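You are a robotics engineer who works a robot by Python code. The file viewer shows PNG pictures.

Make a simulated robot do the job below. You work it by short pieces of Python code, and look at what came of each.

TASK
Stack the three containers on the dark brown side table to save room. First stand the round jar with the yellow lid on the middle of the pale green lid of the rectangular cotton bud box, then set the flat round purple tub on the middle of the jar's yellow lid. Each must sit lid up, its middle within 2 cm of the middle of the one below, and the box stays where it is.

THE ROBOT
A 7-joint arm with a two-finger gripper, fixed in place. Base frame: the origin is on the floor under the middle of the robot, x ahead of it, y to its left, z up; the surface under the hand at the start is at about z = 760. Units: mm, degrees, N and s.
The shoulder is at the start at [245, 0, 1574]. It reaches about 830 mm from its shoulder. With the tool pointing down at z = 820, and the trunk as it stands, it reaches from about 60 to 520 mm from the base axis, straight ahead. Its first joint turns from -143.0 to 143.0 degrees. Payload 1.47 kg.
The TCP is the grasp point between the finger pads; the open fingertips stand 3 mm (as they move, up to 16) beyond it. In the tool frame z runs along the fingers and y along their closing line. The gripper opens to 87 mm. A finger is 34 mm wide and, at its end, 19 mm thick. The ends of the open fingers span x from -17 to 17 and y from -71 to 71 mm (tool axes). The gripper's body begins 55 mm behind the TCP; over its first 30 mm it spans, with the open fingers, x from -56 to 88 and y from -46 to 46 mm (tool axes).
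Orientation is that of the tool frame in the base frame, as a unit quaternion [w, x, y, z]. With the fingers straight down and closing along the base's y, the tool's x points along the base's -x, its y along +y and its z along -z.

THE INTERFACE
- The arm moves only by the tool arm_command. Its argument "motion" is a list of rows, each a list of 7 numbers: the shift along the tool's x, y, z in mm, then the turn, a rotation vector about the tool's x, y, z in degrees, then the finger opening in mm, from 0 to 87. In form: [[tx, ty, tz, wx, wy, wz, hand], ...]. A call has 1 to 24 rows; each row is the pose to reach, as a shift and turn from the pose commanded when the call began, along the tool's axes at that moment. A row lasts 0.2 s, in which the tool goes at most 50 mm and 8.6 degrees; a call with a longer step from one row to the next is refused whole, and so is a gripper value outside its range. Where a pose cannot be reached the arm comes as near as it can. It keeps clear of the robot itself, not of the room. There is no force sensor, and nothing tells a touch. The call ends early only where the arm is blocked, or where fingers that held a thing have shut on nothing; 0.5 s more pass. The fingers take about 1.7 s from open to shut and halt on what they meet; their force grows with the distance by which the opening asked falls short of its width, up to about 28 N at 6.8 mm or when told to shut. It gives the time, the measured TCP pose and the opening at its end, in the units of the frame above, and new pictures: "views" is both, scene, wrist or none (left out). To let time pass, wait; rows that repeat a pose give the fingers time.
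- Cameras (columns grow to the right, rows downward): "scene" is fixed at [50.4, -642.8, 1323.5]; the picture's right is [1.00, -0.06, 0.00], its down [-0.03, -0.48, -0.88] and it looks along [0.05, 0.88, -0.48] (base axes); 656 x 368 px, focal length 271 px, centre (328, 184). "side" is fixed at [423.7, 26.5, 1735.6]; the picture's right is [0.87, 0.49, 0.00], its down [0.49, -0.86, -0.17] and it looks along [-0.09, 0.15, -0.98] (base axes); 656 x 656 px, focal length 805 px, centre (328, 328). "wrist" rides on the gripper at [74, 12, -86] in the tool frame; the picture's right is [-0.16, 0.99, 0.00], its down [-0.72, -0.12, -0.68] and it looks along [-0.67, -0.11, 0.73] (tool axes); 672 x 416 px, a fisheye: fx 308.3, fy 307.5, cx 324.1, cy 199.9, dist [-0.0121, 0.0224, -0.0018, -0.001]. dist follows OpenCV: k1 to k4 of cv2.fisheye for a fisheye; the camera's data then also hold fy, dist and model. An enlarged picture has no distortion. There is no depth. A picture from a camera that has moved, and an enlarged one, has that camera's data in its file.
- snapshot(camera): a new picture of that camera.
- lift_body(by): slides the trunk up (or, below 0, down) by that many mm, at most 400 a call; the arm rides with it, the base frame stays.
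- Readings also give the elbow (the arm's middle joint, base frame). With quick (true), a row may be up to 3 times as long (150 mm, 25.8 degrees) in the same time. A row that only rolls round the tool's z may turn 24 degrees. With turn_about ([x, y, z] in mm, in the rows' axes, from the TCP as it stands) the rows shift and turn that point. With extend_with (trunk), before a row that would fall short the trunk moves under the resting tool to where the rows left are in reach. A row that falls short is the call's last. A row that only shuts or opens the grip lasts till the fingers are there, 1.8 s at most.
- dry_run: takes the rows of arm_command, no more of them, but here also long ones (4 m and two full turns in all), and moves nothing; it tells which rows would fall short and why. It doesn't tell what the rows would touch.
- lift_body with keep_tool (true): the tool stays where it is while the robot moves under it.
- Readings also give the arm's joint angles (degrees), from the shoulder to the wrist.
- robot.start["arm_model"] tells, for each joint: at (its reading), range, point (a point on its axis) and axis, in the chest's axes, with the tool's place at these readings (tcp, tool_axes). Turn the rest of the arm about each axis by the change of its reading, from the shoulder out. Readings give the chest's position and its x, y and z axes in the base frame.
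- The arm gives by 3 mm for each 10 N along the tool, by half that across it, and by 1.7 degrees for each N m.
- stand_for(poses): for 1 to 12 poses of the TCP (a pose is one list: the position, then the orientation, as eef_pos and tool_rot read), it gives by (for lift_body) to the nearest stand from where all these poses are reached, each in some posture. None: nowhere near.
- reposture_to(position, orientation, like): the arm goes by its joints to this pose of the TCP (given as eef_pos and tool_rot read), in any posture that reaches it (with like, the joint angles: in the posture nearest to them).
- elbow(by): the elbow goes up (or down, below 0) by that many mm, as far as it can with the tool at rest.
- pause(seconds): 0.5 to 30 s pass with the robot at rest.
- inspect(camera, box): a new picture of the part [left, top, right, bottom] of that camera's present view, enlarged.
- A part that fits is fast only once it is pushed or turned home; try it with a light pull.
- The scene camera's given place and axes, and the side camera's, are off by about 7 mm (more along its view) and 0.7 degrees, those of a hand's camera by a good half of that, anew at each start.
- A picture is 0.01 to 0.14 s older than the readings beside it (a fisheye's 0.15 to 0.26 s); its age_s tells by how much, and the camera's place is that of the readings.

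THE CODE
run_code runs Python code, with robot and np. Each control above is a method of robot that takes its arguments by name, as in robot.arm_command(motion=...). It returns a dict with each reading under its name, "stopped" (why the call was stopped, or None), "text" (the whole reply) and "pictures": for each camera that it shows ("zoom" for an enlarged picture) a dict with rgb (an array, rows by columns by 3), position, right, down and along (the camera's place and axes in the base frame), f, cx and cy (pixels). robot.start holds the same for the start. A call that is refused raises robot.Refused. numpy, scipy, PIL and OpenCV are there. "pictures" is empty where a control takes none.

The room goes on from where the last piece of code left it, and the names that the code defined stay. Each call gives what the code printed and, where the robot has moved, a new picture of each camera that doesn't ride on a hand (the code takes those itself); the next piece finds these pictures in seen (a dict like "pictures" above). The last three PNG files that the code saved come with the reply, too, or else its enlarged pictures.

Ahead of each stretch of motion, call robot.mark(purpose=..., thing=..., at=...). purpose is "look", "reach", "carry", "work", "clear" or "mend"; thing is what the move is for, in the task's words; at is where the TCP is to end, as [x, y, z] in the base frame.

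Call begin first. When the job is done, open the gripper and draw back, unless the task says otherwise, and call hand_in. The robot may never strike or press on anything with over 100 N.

Request:
begin()

```text
The code runs in /workdir/runs/start0.
time_s: 0.0
eef_pos: [416.0, -12.8, 1003.8]
tool_rot: [0.0, 0.0, 1.0, 0.0]
opening: 86.7
joint angles: [1.9, -8.1, -5.5, 35.8, -11.4, -39.3, -11.9]
elbow: [259.3, 18.5, 1189.8]
trunk travel left (down, up): [-864.0, 376.0]
chest position: [0.0, -0.1, 1488.5]
chest axes: [[1.0, 0.0, 0.0], [0.0, 1.0, 0.0], [0.0, 0.0, 1.0]]
at 0 s; pictures: scene, side
```

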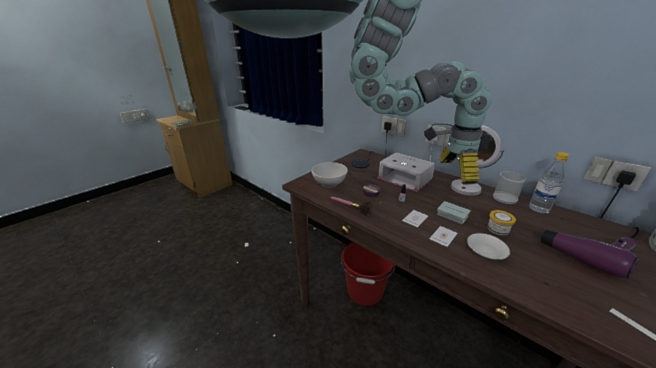

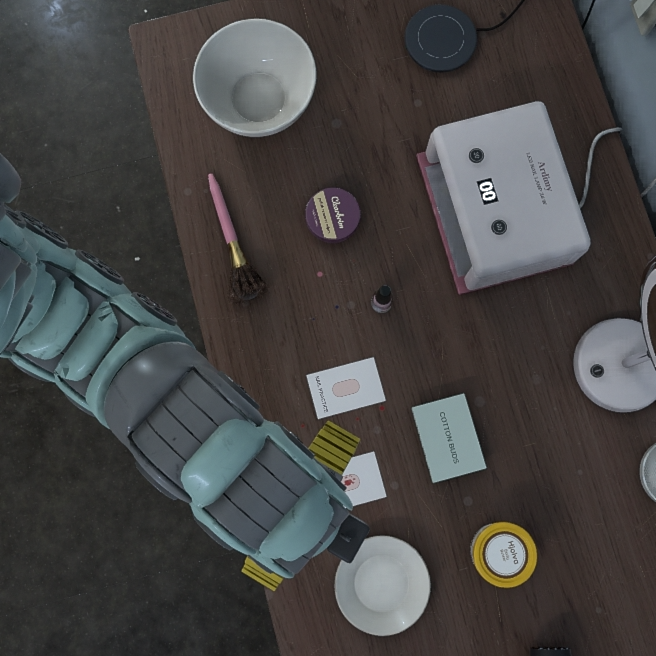

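```python
from PIL import Image
import json
print({k:v for k,v in robot.start.items() if k not in('pictures',)})
for c,p in robot.start['pictures'].items(): print(c,{k:v for k,v in p.items() if k!='rgb'})
P0=robot.start['pictures']
z1=robot.inspect(camera='side',box=[380,380,600,600])['pictures']['zoom']
z2=robot.inspect(camera='scene',box=[420,185,530,250])['pictures']['zoom']
w0=robot.snapshot(camera='wrist')['pictures']['wrist']
for n,z in (('z1',z1),('z2',z2),('w0',w0)):
    Image.fromarray(z['rgb']).save(n+'.png'); print(n,z['rgb'].shape,{k:v for k,v in z.items() if k!='rgb'})
```

```text
{'stopped': None, 'text': 'time_s: 0.0\neef_pos: [416.0, -12.8, 1003.8]\ntool_rot: [0.0, 0.0, 1.0, 0.0]\nopening: 86.7\njoint angles: [1.9, -8.1, -5.5, 35.8, -11.4, -39.3, -11.9]\nelbow: [259.3, 18.5, 1189.8]\ntrunk travel left (down, up): [-864.0, 376.0]\nchest position: [0.0, -0.1, 1488.5]\nchest axes: [[1.0, 0.0, 0.0], [0.0, 1.0, 0.0], [0.0, 0.0, 1.0]]', 'time_s': 0.0, 'eef_pos': [416.0, -12.8, 1003.8], 'tool_rot': [0.0, 0.0, 1.0, 0.0], 'opening': 86.7, 'joint angles': [1.9, -8.1, -5.5, 35.8, -11.4, -39.3, -11.9], 'elbow': [259.3, 18.5, 1189.8], 'trunk travel left (down, up)': [-864.0, 376.0], 'chest position': [0.0, -0.1, 1488.5], 'chest axes': [[1.0, 0.0, 0.0], [0.0, 1.0, 0.0], [0.0, 0.0, 1.0]], 'arm_model': {'at': [1.9, -8.11, -5.52, 35.81, -11.41, -39.34, -11.91], 'range': [[-141.0, 141.0], [-24.0, 37.0], [-36.0, 36.0], [-17.0, 37.0], [-164.0, 164.0], [-39.0, 39.0], [-172.0, 172.0]], 'point': [[245.0, 0.0, 85.0], [225.3, 0.7, -91.6], [186.8, 6.4, -177.0], [259.1, 20.5, -301.9], [299.7, 12.0, -279.8], [415.5, -12.5, -302.8], [415.5, -12.5, -362.8]], 'axis': [[0.0, 0.0, -1.0], [-0.0993, -2.9984, 0.0], [-1.8214, 0.0603, 0.824], [-0.4455, -3.9133, -0.6983], [0.8638, -0.1821, 0.4697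], [-0.619, -2.9354, 0.0001], [-0.0002, 0.0, -1.0]], 'slides': [False, False, False, False, False, False, False], 'tcp': [415.5, -12.5, -485.2], 'tool_axes': [[-1.0, -0.0001, 0.0002], [-0.0001, 1.0, 0.0], [-0.0002, 0.0, -1.0]]}}
scene {'position': array([  50.4, -642.8, 1323.5]), 'right': array([ 0.9982, -0.0604,  0.    ]), 'down': array([-0.0288, -0.4762, -0.8789]), 'along': array([ 0.0531,  0.8773, -0.4771]), 'f': 270.7, 'cx': 328.0, 'cy': 184.0, 'age_s': 0.099}
wrist {'position': array([ 340.7,   -2.1, 1090.2]), 'right': array([0.1592, 0.9873, 0.    ]), 'down': array([ 0.7236, -0.1167,  0.6804]), 'along': array([ 0.6716, -0.1083, -0.733 ]), 'f': 308.3, 'cx': 324.1, 'cy': 199.9, 'fy': 307.5, 'dist': array([-0.0121,  0.0224, -0.0018, -0.001 ]), 'model': 'fisheye', 'age_s': 0.208}
side {'position': array([ 423.7,   26.5, 1735.6]), 'right': array([0.8698, 0.4935, 0.    ]), 'down': array([ 0.4859, -0.8564, -0.1746]), 'along': array([-0.0861,  0.1518, -0.9846]), 'f': 805.4, 'cx': 328.0, 'cy': 328.0, 'age_s': 0.093}
z1 (656, 656, 3) {'position': array([ 423.7,   26.5, 1735.6]), 'right': array([0.8698, 0.4935, 0.    ]), 'down': array([ 0.4859, -0.8564, -0.1746]), 'along': array([-0.0861,  0.1518, -0.9846]), 'f': 2401.7, 'cx': -155.1, 'cy': -155.1, 'age_s': 0.093}
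z2 (368, 656, 3) {'position': array([  50.4, -642.8, 1323.5]), 'right': array([ 0.9982, -0.0604,  0.    ]), 'down': array([-0.0288, -0.4762, -0.8789]), 'along': array([ 0.0531,  0.8773, -0.4771]), 'f': 1532.8, 'cx': -504.2, 'cy': -5.7, 'age_s': 0.099}
w0 (416, 672, 3) {'position': array([ 340.7,   -2.1, 1090.2]), 'right': array([0.1592, 0.9873, 0.    ]), 'down': array([ 0.7236, -0.1167,  0.6804]), 'along': array([ 0.6716, -0.1083, -0.733 ]), 'f': 308.3, 'cx': 324.1, 'cy': 199.9, 'fy': 307.5, 'dist': array([-0.0121,  0.0224, -0.0018, -0.001 ]), 'model': 'fisheye', 'age_s': 0.208}
at 0 s; pictures: z1.png, z2.png, w0.png
```

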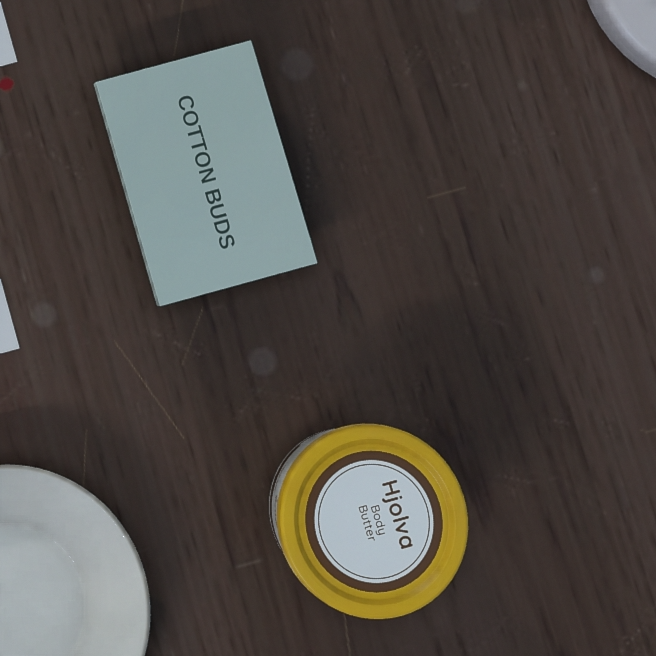

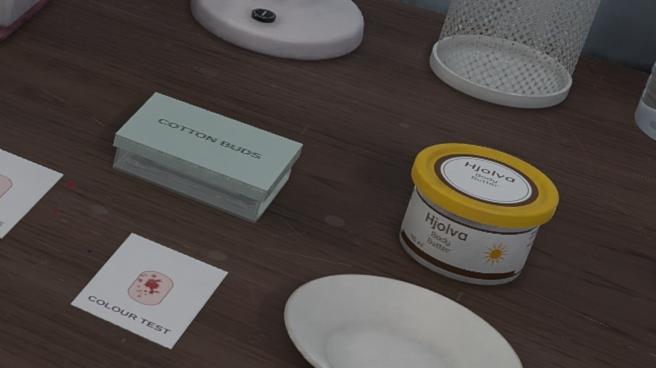

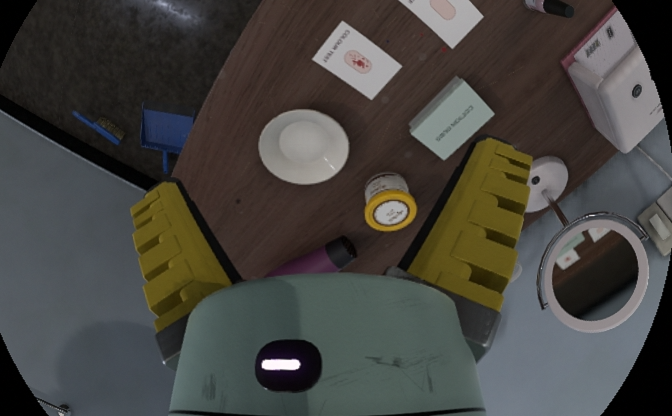

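```python
z3=robot.inspect(camera='side',box=[280,165,430,315])['pictures']['zoom']
z4=robot.inspect(camera='scene',box=[330,160,440,222])['pictures']['zoom']
z5=robot.inspect(camera='wrist',box=[310,60,520,240])['pictures']['zoom']
for n,z in (('z3',z3),('z4',z4),('z5',z5)):
    Image.fromarray(z['rgb']).save(n+'.png'); print(n,z['rgb'].shape,{k:v for k,v in z.items() if k!='rgb'})
```

```text
z3 (656, 656, 3) {'position': array([ 423.7,   26.5, 1735.6]), 'right': array([0.8698, 0.4935, 0.    ]), 'down': array([ 0.4859, -0.8564, -0.1746]), 'along': array([-0.0861,  0.1518, -0.9846]), 'f': 3522.4, 'cx': 209.9, 'cy': 712.9, 'age_s': 0.093}
z4 (368, 656, 3) {'position': array([  50.4, -642.8, 1323.5]), 'right': array([ 0.9982, -0.0604,  0.    ]), 'down': array([-0.0288, -0.4762, -0.8789]), 'along': array([ 0.0531,  0.8773, -0.4771]), 'f': 1606.9, 'cx': -10.3, 'cy': 142.5, 'age_s': 0.099}
z5 (672, 672, 3) {'position': array([ 340.7,   -2.1, 1090.2]), 'right': array([0.1592, 0.9873, 0.    ]), 'down': array([ 0.7236, -0.1167,  0.6804]), 'along': array([ 0.6716, -0.1083, -0.733 ]), 'f': 785.8, 'cx': 38.5, 'cy': 502.6, 'age_s': 0.208}
at 0 s; pictures: z3.png, z4.png, z5.png
```

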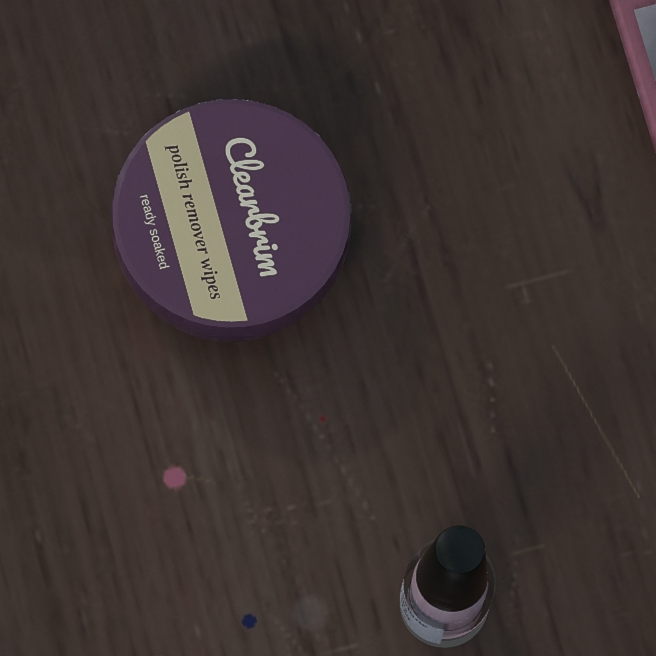

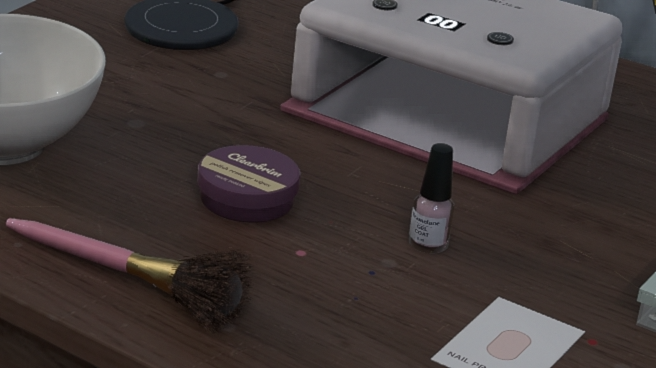

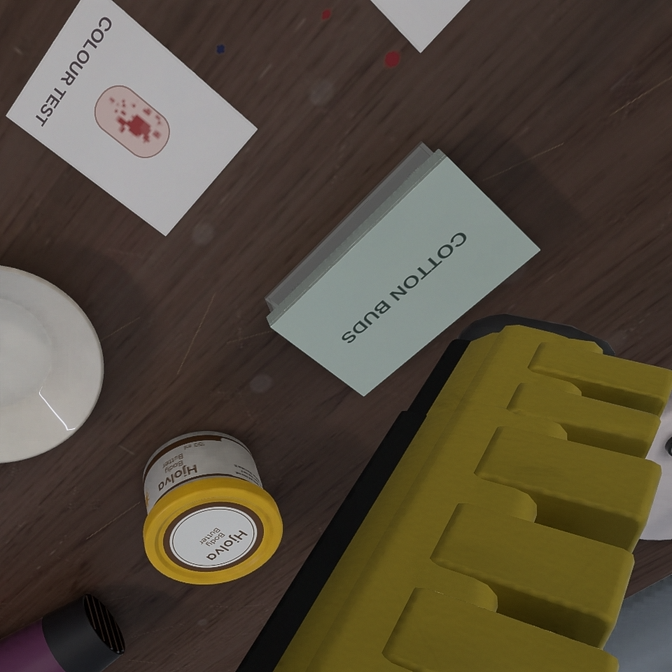

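```python
from scipy.optimize import least_squares
from scipy.spatial.transform import Rotation as Rot
import cv2
def Rc(p): 
    M=np.array([p['right'],p['down'],p['along']]).T
    u,s,v=np.linalg.svd(M); return u@v
pics={'z1':(z1,'side'),'z2':(z2,'scene'),'z3':(z3,'side'),'z4':(z4,'scene'),'z5':(z5,'wrist')}
obs={
'A':{'z1':(95,83),'z2':(115,134),'z5':(443,153)},
'B':{'z1':(251,41),'z2':(156,92),'z5':(541,250)},
'C':{'z1':(317,263),'z2':(303,144),'z5':(363,396)},
'D':{'z1':(160,306),'z2':(268,191),'z5':(270,324)},
'jar':{'z1':(374,521),'z2':(485,179),'z5':(213,538)},
'red':{'z1':(6,85),'z2':(70,185),'z5':(392,59),'z4':(592,343)},
'blue':{'z3':(249,621),'z4':(372,273),'z5':(220,48)},
'pink':{'z3':(174,477),'z4':(301,253)},
'c1':{'z2':(171,349),'z5':(6,116)},
'c2':{'z2':(229,273),'z5':(166,236),'z1':(19,349)},
'c3':{'z2':(133,233),'z5':(257,129)},
'n1':{'z1':(17,62),'z2':(63,175),'z5':(420,52),'z4':(585,331)},
'g1':{'z1':(262,361),'z5':(261,383),'z2':(335,219)},
'g2':{'z1':(42,314),'z5':(203,233)},
'tub':{'z3':(232,213),'z4':(249,168)},
'pol':{'z3':(460,549),'z4':(441,147)},
}
flat=['red','blue','pink','c1','c2','c3','n1','g1','g2']
camn=['scene','side','wrist']
corr={c:np.zeros(6) for c in camn}
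def campose(p,c,cr=None):
    d=(cr or corr)[c]; R=Rc(p)
    return np.array(p['position'])+R@d[:3], R@Rot.from_rotvec(np.radians(d[3:])).as_matrix()
def proj(X,p,c,cr=None):
    o,R=campose(p,c,cr); q=(np.asarray(X,float)-o)@R
    if p.get('model')=='fisheye':
        r=np.hypot(q[...,0],q[...,1]); th=np.arctan2(r,q[...,2]); k=p['dist']
        td=th*(1+k[0]*th**2+k[1]*th**4+k[2]*th**6+k[3]*th**8)
        return np.stack([p['cx']+p['f']*td*q[...,0]/r,p['cy']+p['fy']*td*q[...,1]/r],-1)
    return np.stack([p['cx']+p['f']*q[...,0]/q[...,2],p['cy']+p['f']*q[...,1]/q[...,2]],-1)
def onz(uv,p,c,z):
    o,R=campose(p,c); uv=np.asarray(uv,float)
    d=np.stack([(uv[...,0]-p['cx'])/p['f'],(uv[...,1]-p['cy'])/p['f'],np.ones(uv.shape[:-1])],-1)@R.T
    return o+d*((z-o[2])/d[...,2:3])
def BA(tabsig=5):
    global corr,pts,zt
    names=list(obs)
    def res(x):
        cr={c:x[6*i:6*i+6] for i,c in enumerate(camn)}; r=[]
        for c in camn:
            s=0.55 if c=='wrist' else 1
            r+=list(cr[c]/(np.array([4,4,7,.4,.4,.4])*s))
        zt=x[18]; r.append((zt-760)/tabsig)
        for i,n in enumerate(names):
            X=x[19+3*i:22+3*i]
            for k,uv in obs[n].items(): r+=list((proj(X,*pics[k],cr)-uv)/1.0)
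            if n in flat: r.append((X[2]-zt)/0.4)
        return np.array(r)
    x0=np.r_[np.zeros(18),760,np.tile([480,130,770],len(names))]
    s=least_squares(res,x0,loss='soft_l1'); x=s.x
    cov=np.sqrt(np.diag(np.linalg.inv(s.jac.T@s.jac)))
    corr={c:x[6*i:6*i+6] for i,c in enumerate(camn)}; zt=x[18]
    pts={n:x[19+3*i:22+3*i] for i,n in enumerate(names)}
    print('cost',s.cost,'table',zt,cov[18]); 
    for c in camn: print(c,corr[c].round(2))
    for i,n in enumerate(names): print(n,pts[n].round(1),cov[19+3*i:22+3*i].round(1),[np.round(np.linalg.norm(proj(pts[n],*pics[k])-uv),1) for k,uv in obs[n].items()])
BA()
print('box',np.mean([pts[k] for k in 'ABCD'],0), np.linalg.norm(pts['A']-pts['B']),np.linalg.norm(pts['C']-pts['B']))
e=onz([(279,521),(468,521),(374,423),(378,619)],z1,'side',pts['jar'][2]); print(e,np.linalg.norm(e[0]-e[1]),np.linalg.norm(e[2]-e[3]))
e=onz([(113,213),(351,213),(232,99),(232,328)],z3,'side',pts['tub'][2]); print(e,np.linalg.norm(e[0]-e[1]),np.linalg.norm(e[2]-e[3]))
```

```text
cost 920.1939411505199 table 756.6218191305315 4.593378021131741
scene [-1.86  4.65 11.3  -0.11 -0.46  0.08]
side [-2.74  0.58 -0.79 -0.19 -0.12 -0.53]
wrist [ 0.56  2.97 -1.77  0.16 -0.07  0.09]
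A [471.7 134.7 781.2] [4.1 2.9 4.6] [np.float64(0.8), np.float64(1.2), np.float64(1.3)]
B [517.4 180.4 782.8] [4.3 3.1 4.6] [np.float64(0.5), np.float64(0.9), np.float64(1.2)]
C [581.3 116.7 782.4] [4.5 2.9 4.6] [np.float64(0.4), np.float64(0.3), np.float64(0.5)]
D [536.2  71.5 781.3] [4.3 2.7 4.5] [np.float64(0.1), np.float64(1.1), np.float64(1.1)]
jar [640.4  41.1 807.6] [4.8 2.8 4.4] [np.float64(0.3), np.float64(0.9), np.float64(1.3)]
red [442.  119.1 756.4] [4.  2.9 4.6] [np.float64(1.2), np.float64(0.7), np.float64(1.1), np.float64(1.1)]
blue [373.4 129.  756.7] [199.6 345.7   4.6] [np.float64(288.1), np.float64(118.0), np.float64(325.5)]
pink [292.7 225.6 756.6] [3.9 3.4 4.6] [np.float64(0.2), np.float64(0.5)]
c1 [438.1 -30.5 756.7] [3.8 2.6 4.6] [np.float64(0.4), np.float64(0.2)]
c2 [498.7  29.8 756.6] [4.1 2.7 4.6] [np.float64(0.4), np.float64(0.7), np.float64(0.4)]
c3 [459.6  68.9 756.6] [4.  2.7 4.6] [np.float64(0.6), np.float64(0.4)]
n1 [441.4 129.4 756.6] [4.  2.9 4.6] [np.float64(1.0), np.float64(0.6), np.float64(0.9), np.float64(0.6)]
g1 [584.8  74.2 756.7] [4.6 2.8 4.6] [np.float64(0.2), np.float64(0.4), np.float64(0.6)]
g2 [499.8  46.3 756.6] [4.1 2.7 4.6] [np.float64(0.1), np.float64(0.2)]
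tub [271.5 295.1 780.5] [4.  3.8 4.6] [np.float64(0.1), np.float64(0.3)]
pol [377.1 232.1 827.4] [3.8 3.3 4.3] [np.float64(0.2), np.float64(0.4)]
box [526.66081405 125.82070674 781.94231108] 64.72633304836906 90.27564000879278
[[609.65559253  23.34476633 807.64816301]
 [670.81166084  58.82081915 807.64816301]
 [623.64001912  72.74989817 807.64816301]
 [658.21233673  10.77376967 807.64816301]] 70.70088411634308 70.96679257999375
[[242.41515652 278.24008611 780.47754217]
 [300.55432014 311.95247678 780.47754217]
 [254.61055562 324.2610979  780.47754217]
 [288.31171566 266.01498521 780.47754217]] 67.20630648991195 67.29322278162823
at 0 s; pictures: none, as the robot has not moved
```

```python
del obs['blue']['z5']
BA()
print('box',np.mean([pts[k] for k in 'ABCD'],0))
def Rtool(yaw,pitch=0):
    # yaw about base z; pitch>0 leans the fingers outward (forward)
    return Rot.from_euler('z',yaw,degrees=True)*Rot.from_euler('y',-pitch,degrees=True)*Rot.from_quat([0,1,0,0])
def q(R): x=R.as_quat(); return [x[3],x[0],x[1],x[2]]
cur_p=np.array(robot.start['eef_pos']); cur_R=Rtool(0)
def row(p,R,h): 
    return [float(v) for v in list(cur_R.inv().apply(np.array(p,float)-cur_p))+list((cur_R.inv()*R).as_rotvec(degrees=True))+[h]]
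for name,p in (('jar',[640,41,785]),('jarup',[640,41,850]),('box',[527,126,810]),('box2',[527,126,850]),('tub',[271,295,772])):
    for pit in (0,10,20,30):
        r=robot.stand_for(poses=[p+[float(v) for v in q(Rtool(0,pit))]])
        print(name,pit,r['text'])
```

```text
cost 10.660874580700504 table 757.1652740856898 4.0189117165233075
scene [-1.32  2.    9.84 -0.18 -0.52  0.25]
side [-2.03  0.65 -2.14 -0.16 -0.19 -0.43]
wrist [ 0.33  1.47 -0.97  0.02 -0.03  0.11]
A [471.3 134.4 781.4] [3.4 2.8 4.2] [np.float64(0.8), np.float64(1.8), np.float64(1.7)]
B [517.1 180.1 782.8] [3.7 3.  4. ] [np.float64(0.2), np.float64(0.4), np.float64(0.4)]
C [580.9 116.3 782.6] [3.9 2.8 4. ] [np.float64(0.4), np.float64(0.1), np.float64(0.3)]
D [535.6  71.2 781.7] [3.7 2.6 4. ] [np.float64(0.1), np.float64(1.3), np.float64(1.3)]
jar [639.9  40.7 807.8] [4.2 2.6 3.8] [np.float64(0.0), np.float64(0.7), np.float64(0.7)]
red [441.6 118.7 757. ] [3.3 2.8 4. ] [np.float64(0.4), np.float64(0.8), np.float64(0.5), np.float64(1.0)]
blue [331.6 200.1 757.1] [3.2 3.1 4. ] [np.float64(0.2), np.float64(0.4)]
pink [292.2 225.8 757.2] [3.3 3.3 4. ] [np.float64(0.2), np.float64(0.4)]
c1 [437.9 -30.4 757.2] [3.2 2.5 4. ] [np.float64(0.3), np.float64(0.3)]
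c2 [498.   29.6 757.2] [3.5 2.6 4. ] [np.float64(0.5), np.float64(1.0), np.float64(0.6)]
c3 [459.1  68.6 757.2] [3.3 2.6 4. ] [np.float64(0.3), np.float64(0.2)]
n1 [440.9 129.  757.2] [3.3 2.8 4. ] [np.float64(0.2), np.float64(0.6), np.float64(0.2), np.float64(0.7)]
g1 [584.2  73.8 757.2] [4.  2.7 4. ] [np.float64(0.1), np.float64(0.3), np.float64(0.4)]
g2 [499.2  46.1 757.2] [3.5 2.6 4. ] [np.float64(0.3), np.float64(0.4)]
tub [271.  295.3 781.4] [3.4 3.7 4.1] [np.float64(0.2), np.float64(0.4)]
pol [376.8 232.1 828.2] [3.2 3.2 3.7] [np.float64(0.1), np.float64(0.3)]
box [526.18561413 125.51736744 782.13472368]
jar 0 by: -300.0
jar 10 by: -300.0
jar 20 by: -300.0
jar 30 by: -300.0
jarup 0 by: -300.0
jarup 10 by: -200.0
jarup 20 by: -200.0
jarup 30 by: -200.0
box 0 by: -200.0
box 10 by: -200.0
box 20 by: -200.0
box 30 by: -200.0
box2 0 by: -200.0
box2 10 by: -200.0
box2 20 by: -100.0
box2 30 by: -100.0
tub 0 by: -200.0
tub 10 by: -200.0
tub 20 by: -300.0
tub 30 by: -300.0
at 0 s; pictures: scene, side
```

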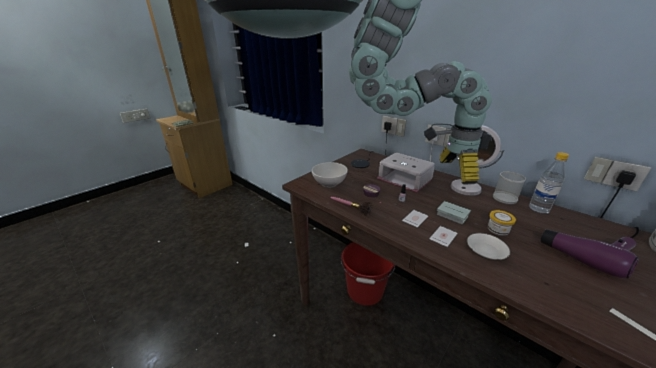

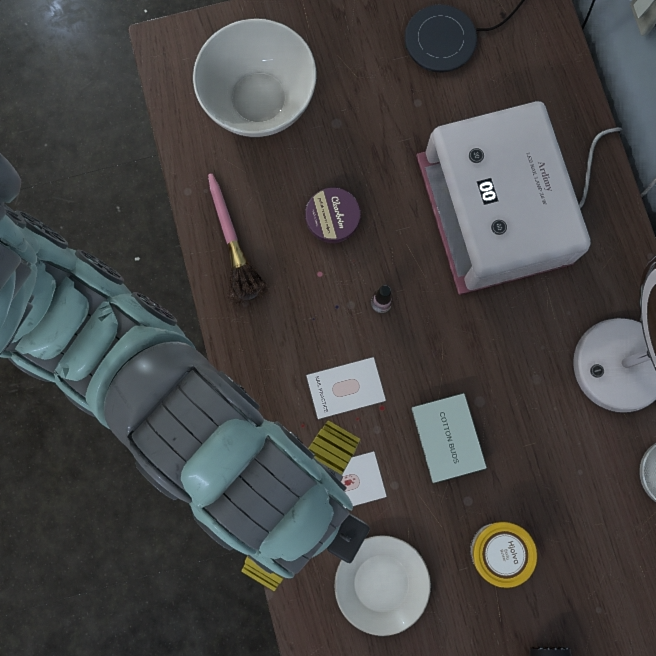

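```python
am=robot.start['arm_model']
def fk(j):
    R=Rot.identity(); t=np.zeros(3); P=[]
    for i in range(7):
        p=np.array(am['point'][i]); P.append(R.apply(p)+t)
        r=Rot.from_rotvec(np.radians(j[i]-am['at'][i])*np.array(am['axis'][i]))
        t=t+R.apply(p-r.apply(p)); R=R*r
    return R.apply(am['tcp'])+t,R*Rot.from_matrix(np.array(am['tool_axes']).T),np.array(P)
lo,hi=np.array(am['range']).T
def ik(p,R,cz,j0=None):
    j0=np.clip(am['at'] if j0 is None else j0,lo+.1,hi-.1)
    def f(j):
        a,b,_=fk(j); return np.r_[a+[0,0,cz]-p,3*(b.inv()*R).as_rotvec(degrees=True),0.01*(j-j0)]
    s=least_squares(f,j0,bounds=(lo,hi)); return s.x,np.linalg.norm(s.fun[:6])
for by in (-120,-180,-220,-260,-300):
    print('by',by)
    for name,p,yaw in (('start',[416,-13,1004],0),('pre',[560,20,960],0),('jar',[640,41,785],0),('jarup',[640,41,850],0),('box',[527,126,810],0),('box2',[527,126,900],0),('mid',[400,220,900],15),('tubup',[271,295,880],30),('tub',[271,295,772],30)):
        j,e=ik(np.array(p),Rtool(yaw),1488.5+by)
        print(' ',name,j.round(0),round(e,1),(fk(j)[2][3]+[0,0,1488.5+by]).round(0))
s=P0['side']
for n,uv,z in (('mirror base',(620,365),770),('mirror edge',(641,300),950),('saucer',(383,585),775),('saucer e',(430,580),775),('dryer',(550,648),790),('cup e',(640,470),850),('lamp1',(418,153),760),('lamp2',(460,293),760),('lampT1',(432,130),830),('lampT2',(478,280),830),('bowl',(255,77),822),('bowl e',(285,129),822),('brush',(248,283),775),('brush end',(211,175),762)):
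    print(n,onz(uv,s,'side',z).round(0))
```

```text
by -120
  start [ -13.    6.  -36.   37. -101.  -39.  -51.] 22.7 [ 349.  113. 1195.]
  pre [  1.   7.  -7.  23. -13. -38.  -1.] 0.0 [ 401.   22. 1157.]
  jar [ -3.   5.  -2.  15.  -2. -19.   4.] 119.6 [ 385.   16. 1135.]
  jarup [ -3.   7.  -2.  15.  -3. -23.   5.] 85.2 [ 401.   18. 1156.]
  box [-21.   4.  -2.  15.  -3. -22.  23.] 49.0 [ 368.   57. 1129.]
  box2 [-22.   9.  -2.  15.  -3. -29.  23.] 5.7 [ 394.   69. 1167.]
  mid [-48.   2. -15.  25. -31. -35.  28.] 0.0 [ 286.  115. 1121.]
  tubup [-82.   7.  -2.  15.  -3. -28.  54.] 5.8 [ 256.  157. 1156.]
  tub [-82.   3.  -2.  15.  -3. -20.  53.] 65.1 [ 253.  121. 1115.]
by -180
  start [ -22.   11.  -36.   37. -119.  -39.  -51.] 30.8 [ 346.  133. 1176.]
  pre [ 10.   9. -30.  23. -59. -39. -11.] 0.0 [ 403.   51. 1146.]
  jar [ -3.   7.  -2.  15.  -3. -22.   5.] 87.6 [ 400.   18. 1094.]
  jarup [ -3.  10.  -2.  15.  -3. -26.   5.] 60.7 [ 416.   20. 1121.]
  box [-21.   7.  -2.  15.  -3. -26.  23.] 18.1 [ 386.   65. 1093.]
  box2 [-19.   6. -10.  24. -21. -38.  17.] 0.0 [ 374.   81. 1091.]
  mid [-53.   3. -23.  29. -54. -39.  16.] 0.0 [ 263.  137. 1086.]
  tubup [-75.   5. -19.  23. -39. -36.  43.] 0.0 [ 224.  145. 1092.]
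  tub [-82.   5.  -2.  15.  -3. -24.  54.] 28.9 [ 255.  141. 1075.]
by -220
  start [ -26.   14.  -36.   37. -131.  -39.  -53.] 32.3 [ 340.  142. 1169.]
  pre [ 26.  12. -36.  16. -57. -39.   3.] 9.2 [ 414.   14. 1151.]
  jar [ -3.   9.  -2.  15.  -3. -25.   5.] 70.0 [ 410.   19. 1070.]
  jarup [ -3.  12.  -2.  15.  -2. -29.   5.] 48.4 [ 424.   20. 1100.]
  box [-22.   9.  -2.  15.  -3. -29.  23.] 1.9 [ 397.   70. 1072.]
  box2 [-14.   8. -26.  24. -54. -39.   8.] 0.0 [ 369.  104. 1086.]
  mid [-54.   6.  32.  30.  76. -39.  68.] 0.0 [ 381.   61. 1086.]
  tubup [-78.   6. -23.  26. -51. -39.  37.] 0.0 [ 208.  148. 1066.]
  tub [-82.   7.  -2.  15.  -3. -27.  54.] 9.3 [ 256.  154. 1052.]
by -260
  start [ -30.   19.  -36.   37. -142.  -39.  -56.] 29.5 [ 328.  147. 1166.]
  pre [ -2.  11. -36.  27. -86. -39. -21.] 33.7 [ 386.   91. 1100.]
  jar [ -3.  11.  -2.  15.  -3. -27.   5.] 55.7 [ 419.   20. 1048.]
  jarup [ -4.  14.  -2.  15.  -2. -31.   5.] 39.3 [ 431.   21. 1080.]
  box [-18.   6. -10.  23. -21. -37.  17.] 0.0 [ 375.   79. 1012.]
  box2 [-10.   9. -36.  23. -74. -39.   7.] 3.0 [ 367.  108. 1082.]
  mid [-59.   8. -36.  31. -90. -39.   6.] 8.9 [ 242.  161. 1075.]
  tubup [-76.   8. -34.  26. -74. -39.  33.] 0.0 [ 197.  153. 1066.]
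  tub [-69.   6. -19.  19. -36. -32.  48.] 0.0 [ 242.  151. 1018.]
by -300
  start [ -33.   23.  -36.   37. -152.  -39.  -59.] 28.2 [ 312.  146. 1160.]
  pre [-10.  13. -36.  30. -96. -39. -27.] 49.8 [ 374.  111. 1079.]
  jar [ -3.  13.  -2.  15.  -2. -30.   5.] 44.6 [ 427.   21. 1027.]
  jarup [ -4.  16.  -2.  15.  -2. -34.   5.] 33.1 [ 435.   21. 1061.]
  box [-15.   7. -22.  24. -47. -39.   9.] 0.0 [369. 101. 996.]
  box2 [-21.  10. -36.  27. -84. -39.  -1.] 25.1 [ 347.  131. 1052.]
  mid [ -66.   11.  -36.   33. -100.  -39.    1.] 23.9 [ 224.  165. 1056.]
  tubup [-85.   9.  36.  28.  85. -39.  80.] 16.9 [ 333.  133. 1044.]
  tub [-77.   5. -18.  25. -39. -38.  41.] 0.0 [220. 144. 970.]
mirror base [665. 307. 770.]
mirror edge [609. 324. 950.]
saucer [542. -59. 775.]
saucer e [586. -27. 775.]
dryer [734. -23. 790.]
cup e [715. 192. 850.]
lamp1 [321. 426. 760.]
lamp2 [455. 291. 760.]
lampT1 [329. 431. 830.]
lampT2 [464. 296. 830.]
bowl [108. 387. 822.]
bowl e [174. 347. 822.]
brush [224. 168. 775.]
brush end [108. 268. 762.]
at 0 s; pictures: none, as the robot has not moved
```

```python
way=[([560,20,900],0),([640,41,860],0),([640,41,785],0),([640,41,840],0),([527,126,840],0),([527,126,810],0),([527,126,890],0),([271,295,880],20),([271,295,772],20),([271,295,890],20),([527,126,890],20),([527,126,848],20),([527,126,940],20)]
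for by in (-100,-130,-160,-200):
    rows=[row(np.array(p)-[0,0,by],Rtool(y),87) for p,y in way]
    r=robot.dry_run(motion=rows); print(by,r['text'])
print({k:v for k,v in r.items() if k!='text'})
```

```text
-100 would fall short: row 3, 4 (row 3: the arm can't take that pose from this posture; short by 42.0 mm and 0.0 degrees; another posture of the arm reaches the last pose; with extend_with the robot looks for a place from which the rows are in reach)
-130 would fall short: row 3 (row 3: the arm can't take that pose from this posture; short by 12.0 mm and 0.0 degrees; another posture of the arm reaches the last pose; with extend_with the robot looks for a place from which the rows are in reach)
-160 every row is in reach
-200 every row is in reach
{'stopped': None, 'every row is in reach': '', 'pictures': {}}
at 0 s; pictures: scene, side
```

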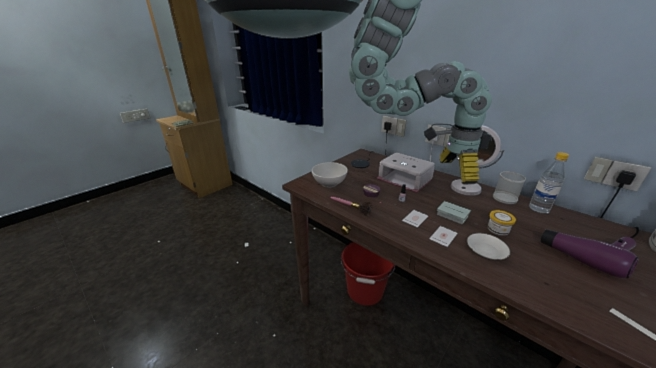

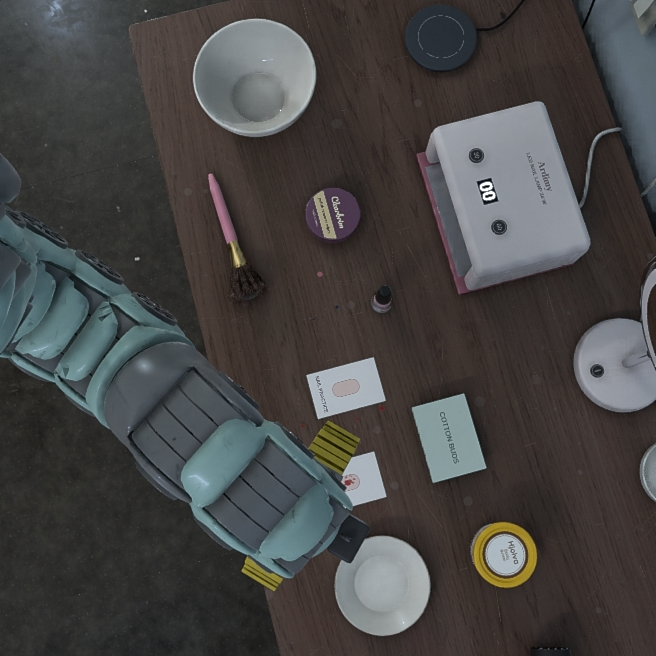

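```python
from scipy.spatial.transform import Slerp
def show(r):
    print({k:r[k] for k in ('stopped','time_s','eef_pos','tool_rot','opening','joint angles','elbow','chest position') if k in r})
def path(wps,R1=None,h0=87,h1=None,step=35,n=None,rad=30):
    P=[cur_p]+[np.array(w,float) for w in wps]; D=[P[0]]
    for i in range(1,len(P)-1):
        a,b,c=P[i-1],P[i],P[i+1]
        la,lc=np.linalg.norm(a-b),np.linalg.norm(c-b)
        u=b+(a-b)/la*min(rad,la*.5); v=b+(c-b)/lc*min(rad,lc*.5)
        D+=[(1-t)**2*u+2*t*(1-t)*b+t*t*v for t in np.linspace(0,1,12)]
    D.append(P[-1]); D=np.array(D); S=np.r_[0,np.cumsum(np.linalg.norm(np.diff(D,axis=0),axis=1))]
    n=n or min(24,max(3,int(np.ceil(S[-1]*1.5/step))))
    sl=Slerp([0,1],Rot.concatenate([cur_R,cur_R if R1 is None else R1])); h1=h0 if h1 is None else h1
    out=[]
    for k in range(1,n+1):
        t=k/n; t=3*t*t-2*t**3
        out.append((np.array([np.interp(t*S[-1],S,D[:,i]) for i in range(3)]),sl(t),h0+(h1-h0)*t))
    return out
def go(ps,**kw):
    global cur_p,cur_R
    r=robot.arm_command(motion=[row(*p) for p in ps],**kw)
    cur_p,cur_R=np.array(ps[-1][0],float),ps[-1][1]; show(r)
    if r['stopped']: print(r['text'])
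    return r
robot.mark(purpose='reach',thing='round jar with the yellow lid',at=[640,41,786])
r=robot.lift_body(by=-165); show(r)
cur_p=np.array(r['eef_pos'],float)
r=go(path([[639,41,839]],step=42),views='wrist')
w1=r['pictures']['wrist']; Image.fromarray(w1['rgb']).save('w1.png')
z6=robot.inspect(camera='wrist',box=[200,30,460,250])['pictures']['zoom']; Image.fromarray(z6['rgb']).save('z6.png')
print({k:v for k,v in z6.items() if k!='rgb'}, proj(pts['jar'],z6,'wrist'))
```

```text
{'stopped': None, 'time_s': 3.0, 'eef_pos': [415.3, -13.2, 840.5], 'tool_rot': [0.0, 0.0, 1.0, 0.0], 'opening': 86.7, 'joint angles': [1.9, -8.1, -5.6, 35.9, -11.6, -39.4, -12.1], 'elbow': [257.9, 18.7, 1022.3], 'chest position': [0.0, 0.1, 1324.4]}
{'stopped': None, 'time_s': 5.0, 'eef_pos': [638.5, 41.6, 837.4], 'tool_rot': [-0.003, 0.0, 1.0, -0.002], 'opening': 86.7, 'joint angles': [21.3, 11.3, -19.1, 12.9, -31.1, -30.7, 1.2], 'elbow': [478.8, 39.0, 1080.5], 'chest position': [0.1, 0.1, 1324.2]}
{'position': array([563.8,  53.7, 923.5]), 'right': array([ 0.155 ,  0.9879, -0.0038]), 'down': array([ 0.7274, -0.1115,  0.677 ]), 'along': array([ 0.6684, -0.1076, -0.736 ]), 'f': 663.2, 'cx': 318.3, 'cy': 498.9, 'age_s': 0.201} [313.83839757 388.89389102]
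at 5 s; pictures: scene, side, w1.png, z6.png
```

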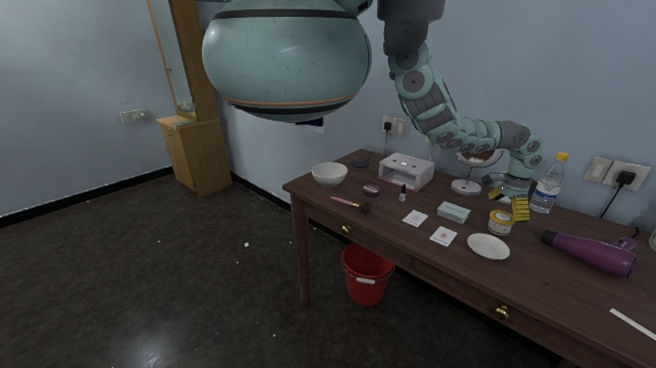

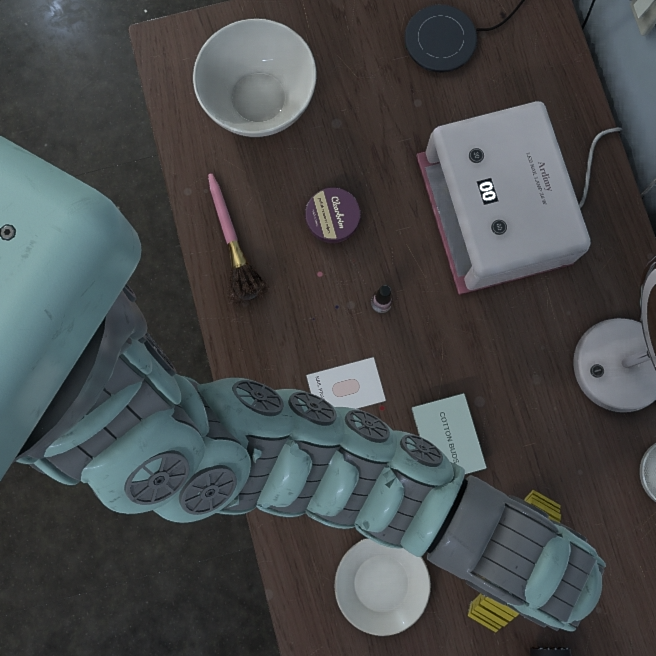

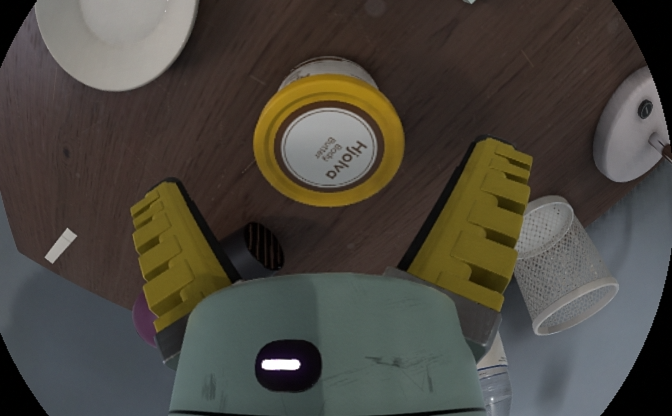

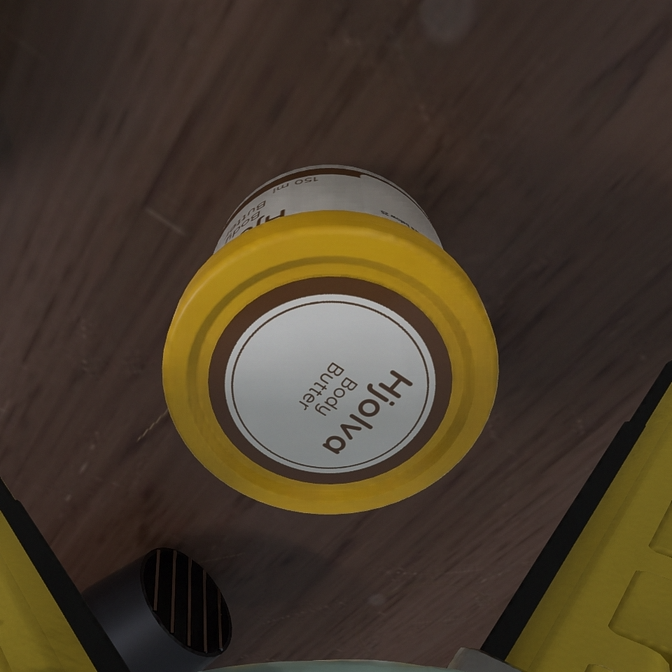

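```python
def circ(P):
    s=least_squares(lambda c:np.hypot(P[:,0]-c[0],P[:,1]-c[1])-c[2],[*P[:,:2].mean(0),30],loss='soft_l1',f_scale=.3); return s.x,np.std(s.fun)
def white(p,seed):
    hsv=cv2.cvtColor(p['rgb'],cv2.COLOR_RGB2HSV); m=((hsv[...,1]<60)&(hsv[...,2]>85)).astype(np.uint8)
    m=cv2.morphologyEx(m,cv2.MORPH_CLOSE,np.ones((3,3)))
    cs,_=cv2.findContours(m,cv2.RETR_EXTERNAL,cv2.CHAIN_APPROX_NONE)
    return [c for c in cs if cv2.pointPolygonTest(c,seed,False)>0][0][:,0].astype(float)+.5
pics['z6']=(z6,'wrist')
for k,seed in (('z1',(374,521)),('z2',(485,179)),('z5',(213,538)),('z6',(330,385))):
    c,e=circ(onz(white(pics[k][0],seed),*pics[k],807.8)); uv=proj([c[0],c[1],807.8],*pics[k]); print(k,c.round(2),round(e,2),uv.round(1))
    if e<1: obs['jar'][k]=tuple(uv)
obs['g1']['z6']=(445,14)
BA()
for k,seed in (('z1',(374,521)),('z2',(485,179)),('z5',(213,538)),('z6',(330,385))):
    print(k,circ(onz(white(pics[k][0],seed),*pics[k],pts['jar'][2])))
def Rm(r): t=r['tool_rot']; return Rot.from_quat([t[1],t[2],t[3],t[0]])
z7=robot.inspect(camera='wrist',box=[120,100,560,320])['pictures']['zoom']
im=z7['rgb'].copy()
for y in (-43.3,43.3):
    for x in (-12,0,12):
        uv=proj(np.array(r['eef_pos'])+Rm(r).apply([x,y,3]),z7,'wrist'); cv2.circle(im,tuple(int(v) for v in uv),2,(255,0,0),-1)
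Image.fromarray(im).resize((im.shape[1]*2,im.shape[0]*2)).save('z7.png')
```

```text
z1 [639.94  40.6   22.26] 0.1 [374.  521.3]
z2 [639.35  39.77  22.31] 0.26 [485.7 179.6]
z5 [640.61  40.72  22.24] 0.18 [213.1 538.3]
z6 [641.43  43.88  21.92] 0.06 [330.  393.1]
cost 13.59133739430697 table 752.286792338547 3.285794178541356
scene [-1.83  3.29  1.57 -0.18 -0.72  0.14]
side [ -1.3   -0.6  -10.52  -0.06  -0.12  -0.72]
wrist [ 0.47  1.46 -0.47  0.05  0.37  0.09]
A [473.  138.8 776.8] [2.8 2.3 3.6] [np.float64(0.8), np.float64(1.8), np.float64(1.6)]
B [519.3 185.4 778.5] [2.8 2.3 3.5] [np.float64(0.3), np.float64(0.7), np.float64(0.7)]
C [584.2 121.  778.1] [2.8 2.2 3.4] [np.float64(0.4), np.float64(0.2), np.float64(0.5)]
D [538.5  75.  777.2] [2.7 2.2 3.4] [np.float64(0.2), np.float64(1.1), np.float64(1.3)]
jar [644.6  44.5 803.2] [2.8 2.1 3.3] [np.float64(0.3), np.float64(0.4), np.float64(1.3), np.float64(0.3)]
red [443.  122.8 752.1] [2.8 2.3 3.3] [np.float64(0.5), np.float64(0.8), np.float64(0.5), np.float64(1.0)]
blue [331.2 204.8 752.3] [2.9 2.6 3.3] [np.float64(0.2), np.float64(0.4)]
pink [291.  230.7 752.3] [3.  2.7 3.3] [np.float64(0.2), np.float64(0.5)]
c1 [439.7 -28.5 752.4] [2.7 2.2 3.3] [np.float64(0.4), np.float64(0.3)]
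c2 [500.6  32.7 752.3] [2.7 2.2 3.3] [np.float64(0.5), np.float64(0.7), np.float64(0.4)]
c3 [460.9  71.9 752.3] [2.7 2.3 3.3] [np.float64(0.4), np.float64(0.2)]
n1 [442.3 133.2 752.3] [2.8 2.3 3.3] [np.float64(0.3), np.float64(0.6), np.float64(0.2), np.float64(0.7)]
g1 [587.8  77.9 752.3] [2.7 2.2 3.3] [np.float64(0.2), np.float64(0.4), np.float64(0.3), np.float64(0.1)]
g2 [501.7  49.4 752.3] [2.7 2.2 3.3] [np.float64(0.2), np.float64(0.2)]
tub [269.2 301.  776.9] [3.1 2.8 3.5] [np.float64(0.1), np.float64(0.3)]
pol [376.7 237.3 824.4] [2.8 2.4 3.4] [np.float64(0.1), np.float64(0.3)]
z1 (array([644.56190591,  44.44066269,  22.58614649]), np.float64(0.10658402664495774))
z2 (array([644.28133377,  44.17546008,  22.63322256]), np.float64(0.26236442245855474))
z5 (array([645.57922498,  44.42577227,  22.61018975]), np.float64(0.187238784871475))
z6 (array([644.61087665,  44.61893901,  22.70062343]), np.float64(0.07213289346078462))
at 5 s; pictures: z7.png
```

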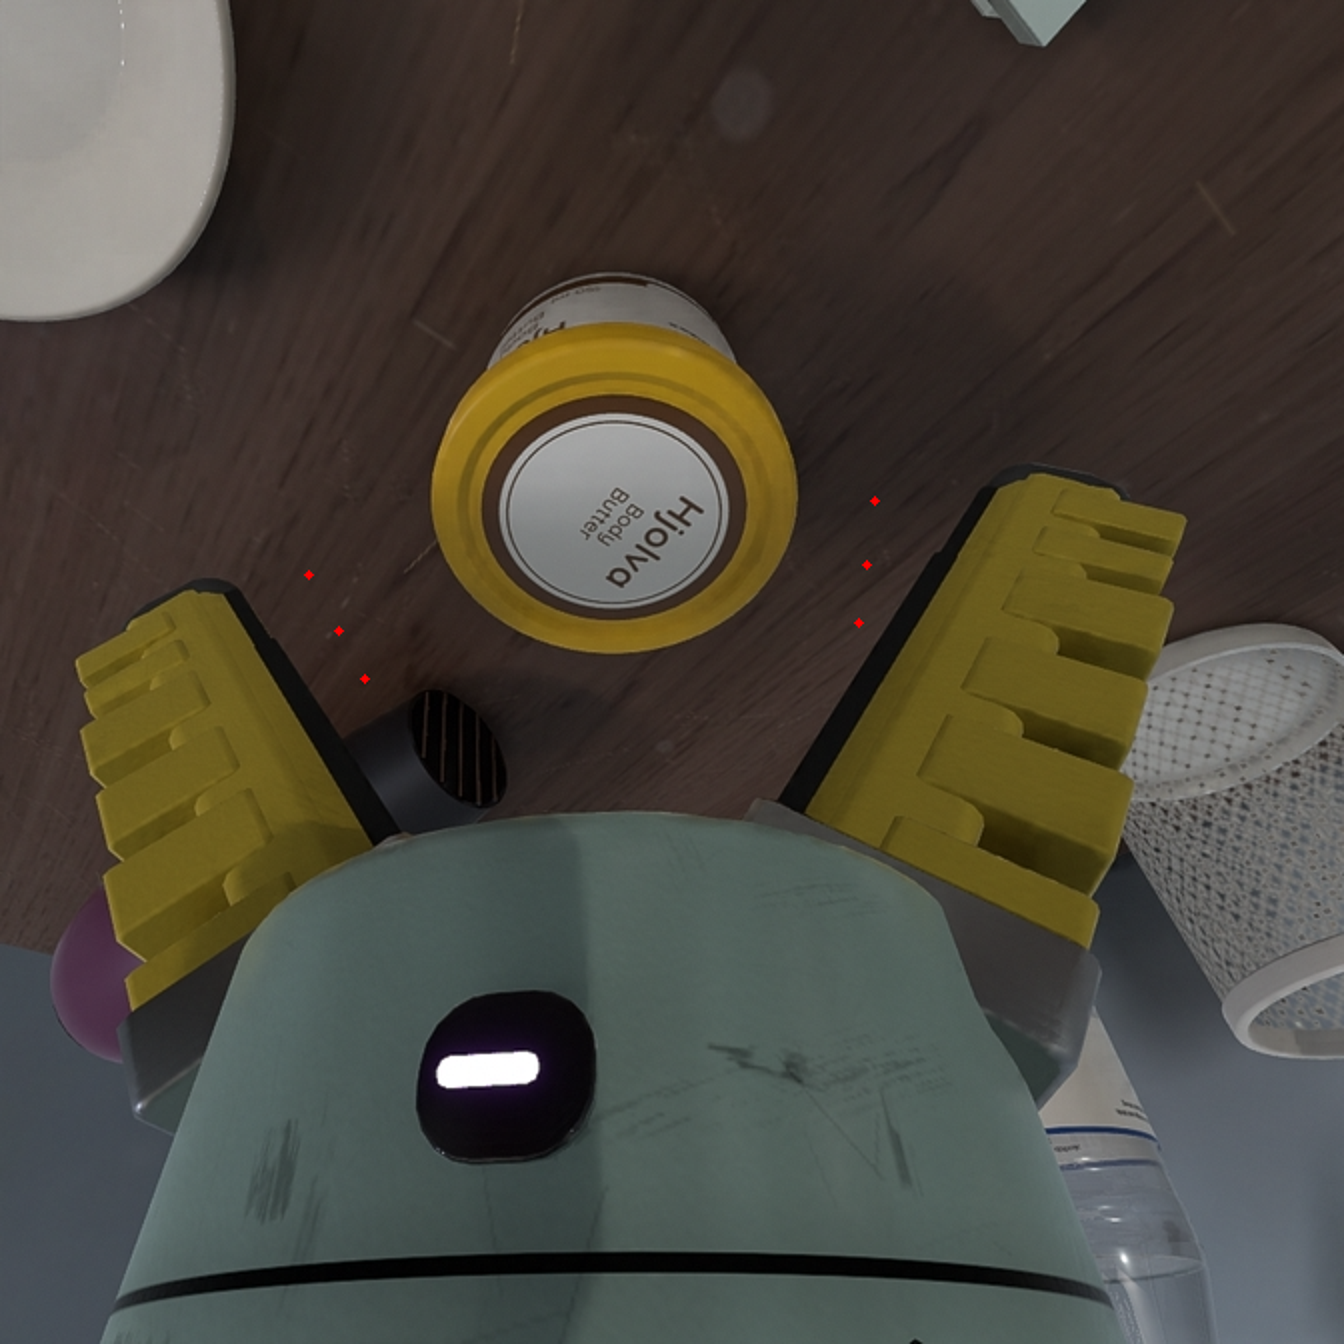

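```python
r7=r
def totool(uv,p,rr,z):
    X=onz(uv,p,'wrist',rr['eef_pos'][2]-z); return Rm(rr).inv().apply(X-np.array(rr['eef_pos']))
F=np.array([(232,584),(992,482),(272,638),(941,553),(398,836),(781,799)])/2
print(totool(F[:2],z7,r7,2)); print(totool(F[2:4],z7,r7,-12))
pics['z7']=(z7,'wrist'); obs['C']['z7']=(521.7,23); obs['g1']['z7']=(370.5,52)
BA()
print(totool(F[:2],z7,r7,2)); print(totool(F[2:4],z7,r7,-12))
print('box',np.mean([pts[k] for k in 'ABCD'],0))
```

```text
[[ 12.65515705 -55.51921094   2.29806366]
 [ 13.36666965  59.01959684   1.8441716 ]]
[[ 12.32662611 -44.13945581 -11.74979117]
 [ 13.12043007  47.3747018  -12.11108967]]
cost 16.507727876713947 table 753.8520545662003 3.155828280855911
scene [-1.27  3.12  3.76 -0.15 -0.7   0.08]
side [-1.75 -0.73 -8.85 -0.08 -0.09 -0.76]
wrist [ 0.33  1.49 -0.52 -0.02  0.46  0.12]
A [472.8 138.6 778.4] [2.8 2.3 3.5] [np.float64(0.8), np.float64(1.8), np.float64(1.7)]
B [518.9 185.1 780.2] [2.8 2.3 3.3] [np.float64(0.3), np.float64(0.7), np.float64(0.6)]
C [583.5 121.  780.2] [2.8 2.2 3.2] [np.float64(0.1), np.float64(0.9), np.float64(0.8), np.float64(0.7)]
D [538.2  75.1 778.8] [2.7 2.2 3.2] [np.float64(0.2), np.float64(1.2), np.float64(1.4)]
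jar [643.9  44.7 804.7] [2.8 2.1 3.1] [np.float64(0.1), np.float64(0.3), np.float64(1.3), np.float64(0.3)]
red [442.9 122.7 753.7] [2.8 2.3 3.2] [np.float64(0.5), np.float64(0.8), np.float64(0.5), np.float64(1.0)]
blue [331.4 204.4 753.8] [2.9 2.5 3.2] [np.float64(0.2), np.float64(0.4)]
pink [291.4 230.1 753.9] [3.  2.6 3.2] [np.float64(0.2), np.float64(0.5)]
c1 [439.7 -28.  753.9] [2.7 2.2 3.2] [np.float64(0.4), np.float64(0.3)]
c2 [500.4  32.9 753.8] [2.7 2.2 3.2] [np.float64(0.4), np.float64(0.8), np.float64(0.4)]
c3 [460.9  72.  753.9] [2.7 2.3 3.2] [np.float64(0.4), np.float64(0.2)]
n1 [442.3 133.1 753.9] [2.8 2.3 3.2] [np.float64(0.3), np.float64(0.6), np.float64(0.2), np.float64(0.7)]
g1 [587.6  78.  753.9] [2.8 2.2 3.2] [np.float64(0.8), np.float64(0.5), np.float64(0.6), np.float64(1.8), np.float64(1.4)]
g2 [501.6  49.5 753.9] [2.7 2.2 3.2] [np.float64(0.2), np.float64(0.2)]
tub [269.6 300.3 778.4] [3.1 2.8 3.4] [np.float64(0.1), np.float64(0.3)]
pol [376.7 236.8 825.8] [2.8 2.4 3.2] [np.float64(0.1), np.float64(0.3)]
[[ 12.49495472 -55.54843114   2.29721932]
 [ 13.17369356  59.1342363    1.84255517]]
[[ 12.17252464 -44.19670599 -11.75048678]
 [ 12.92584354  47.45404323 -12.11257458]]
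box [528.35782366 129.96418727 779.37452798]
at 5 s; pictures: none, as the robot has not moved
```

```python
def toolx(uv,p,rr,x):
    o,R=campose(p,'wrist'); uv=np.asarray(uv,float)
    d=np.c_[(uv[:,0]-p['cx'])/p['f'],(uv[:,1]-p['cy'])/p['f'],np.ones(len(uv))]@R.T
    o=Rm(rr).inv().apply(o-np.array(rr['eef_pos'])); d=Rm(rr).inv().apply(d)
    return o+d*((x-o[0])/d[:,:1])
for x in (10,13,17): print(x); print(toolx(F,z7,r7,x).round(1))
z8=robot.inspect(camera='scene',box=[455,180,555,240])['pictures']['zoom']
im=cv2.resize(z8['rgb'],None,fx=2,fy=2,interpolation=cv2.INTER_CUBIC)
for y in (-71,-55,0,55,71):
    for x in (-13,13):
        uv=proj(np.array(r7['eef_pos'])+Rm(r7).apply([x,y,3]),z8,'scene')*2; cv2.circle(im,tuple(int(v) for v in uv),2,(255,0,0),-1)
a=np.linspace(0,2*np.pi,50)
for rad,z in ((35.7,pts['jar'][2]-1),(35.7,pts['jar'][2]-12),(34,zt)):
    for uv in proj(np.c_[pts['jar'][0]+rad*np.cos(a),pts['jar'][1]+rad*np.sin(a),z+0*a],z8,'scene')*2: cv2.circle(im,tuple(int(v) for v in uv),1,(0,255,255),-1)
Image.fromarray(im).save('z8.png')
```

```text
10
[[ 10.  -58.3   5.9]
 [ 10.   61.6   6.4]
 [ 10.  -46.2  -9.1]
 [ 10.   49.1  -8.5]
 [ 10.  -19.6 -44.8]
 [ 10.   21.  -44.6]]
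13
[[ 13.  -55.    1.6]
 [ 13.   59.3   2.1]
 [ 13.  -43.5 -12.8]
 [ 13.   47.4 -12.2]
 [ 13.  -18.1 -46.7]
 [ 13.   20.6 -46.6]]
17
[[ 17.  -50.6  -4.2]
 [ 17.   56.2  -3.7]
 [ 17.  -39.8 -17.6]
 [ 17.   45.1 -17.1]
 [ 17.  -16.1 -49.4]
 [ 17.   20.1 -49.2]]
at 5 s; pictures: z8.png
```

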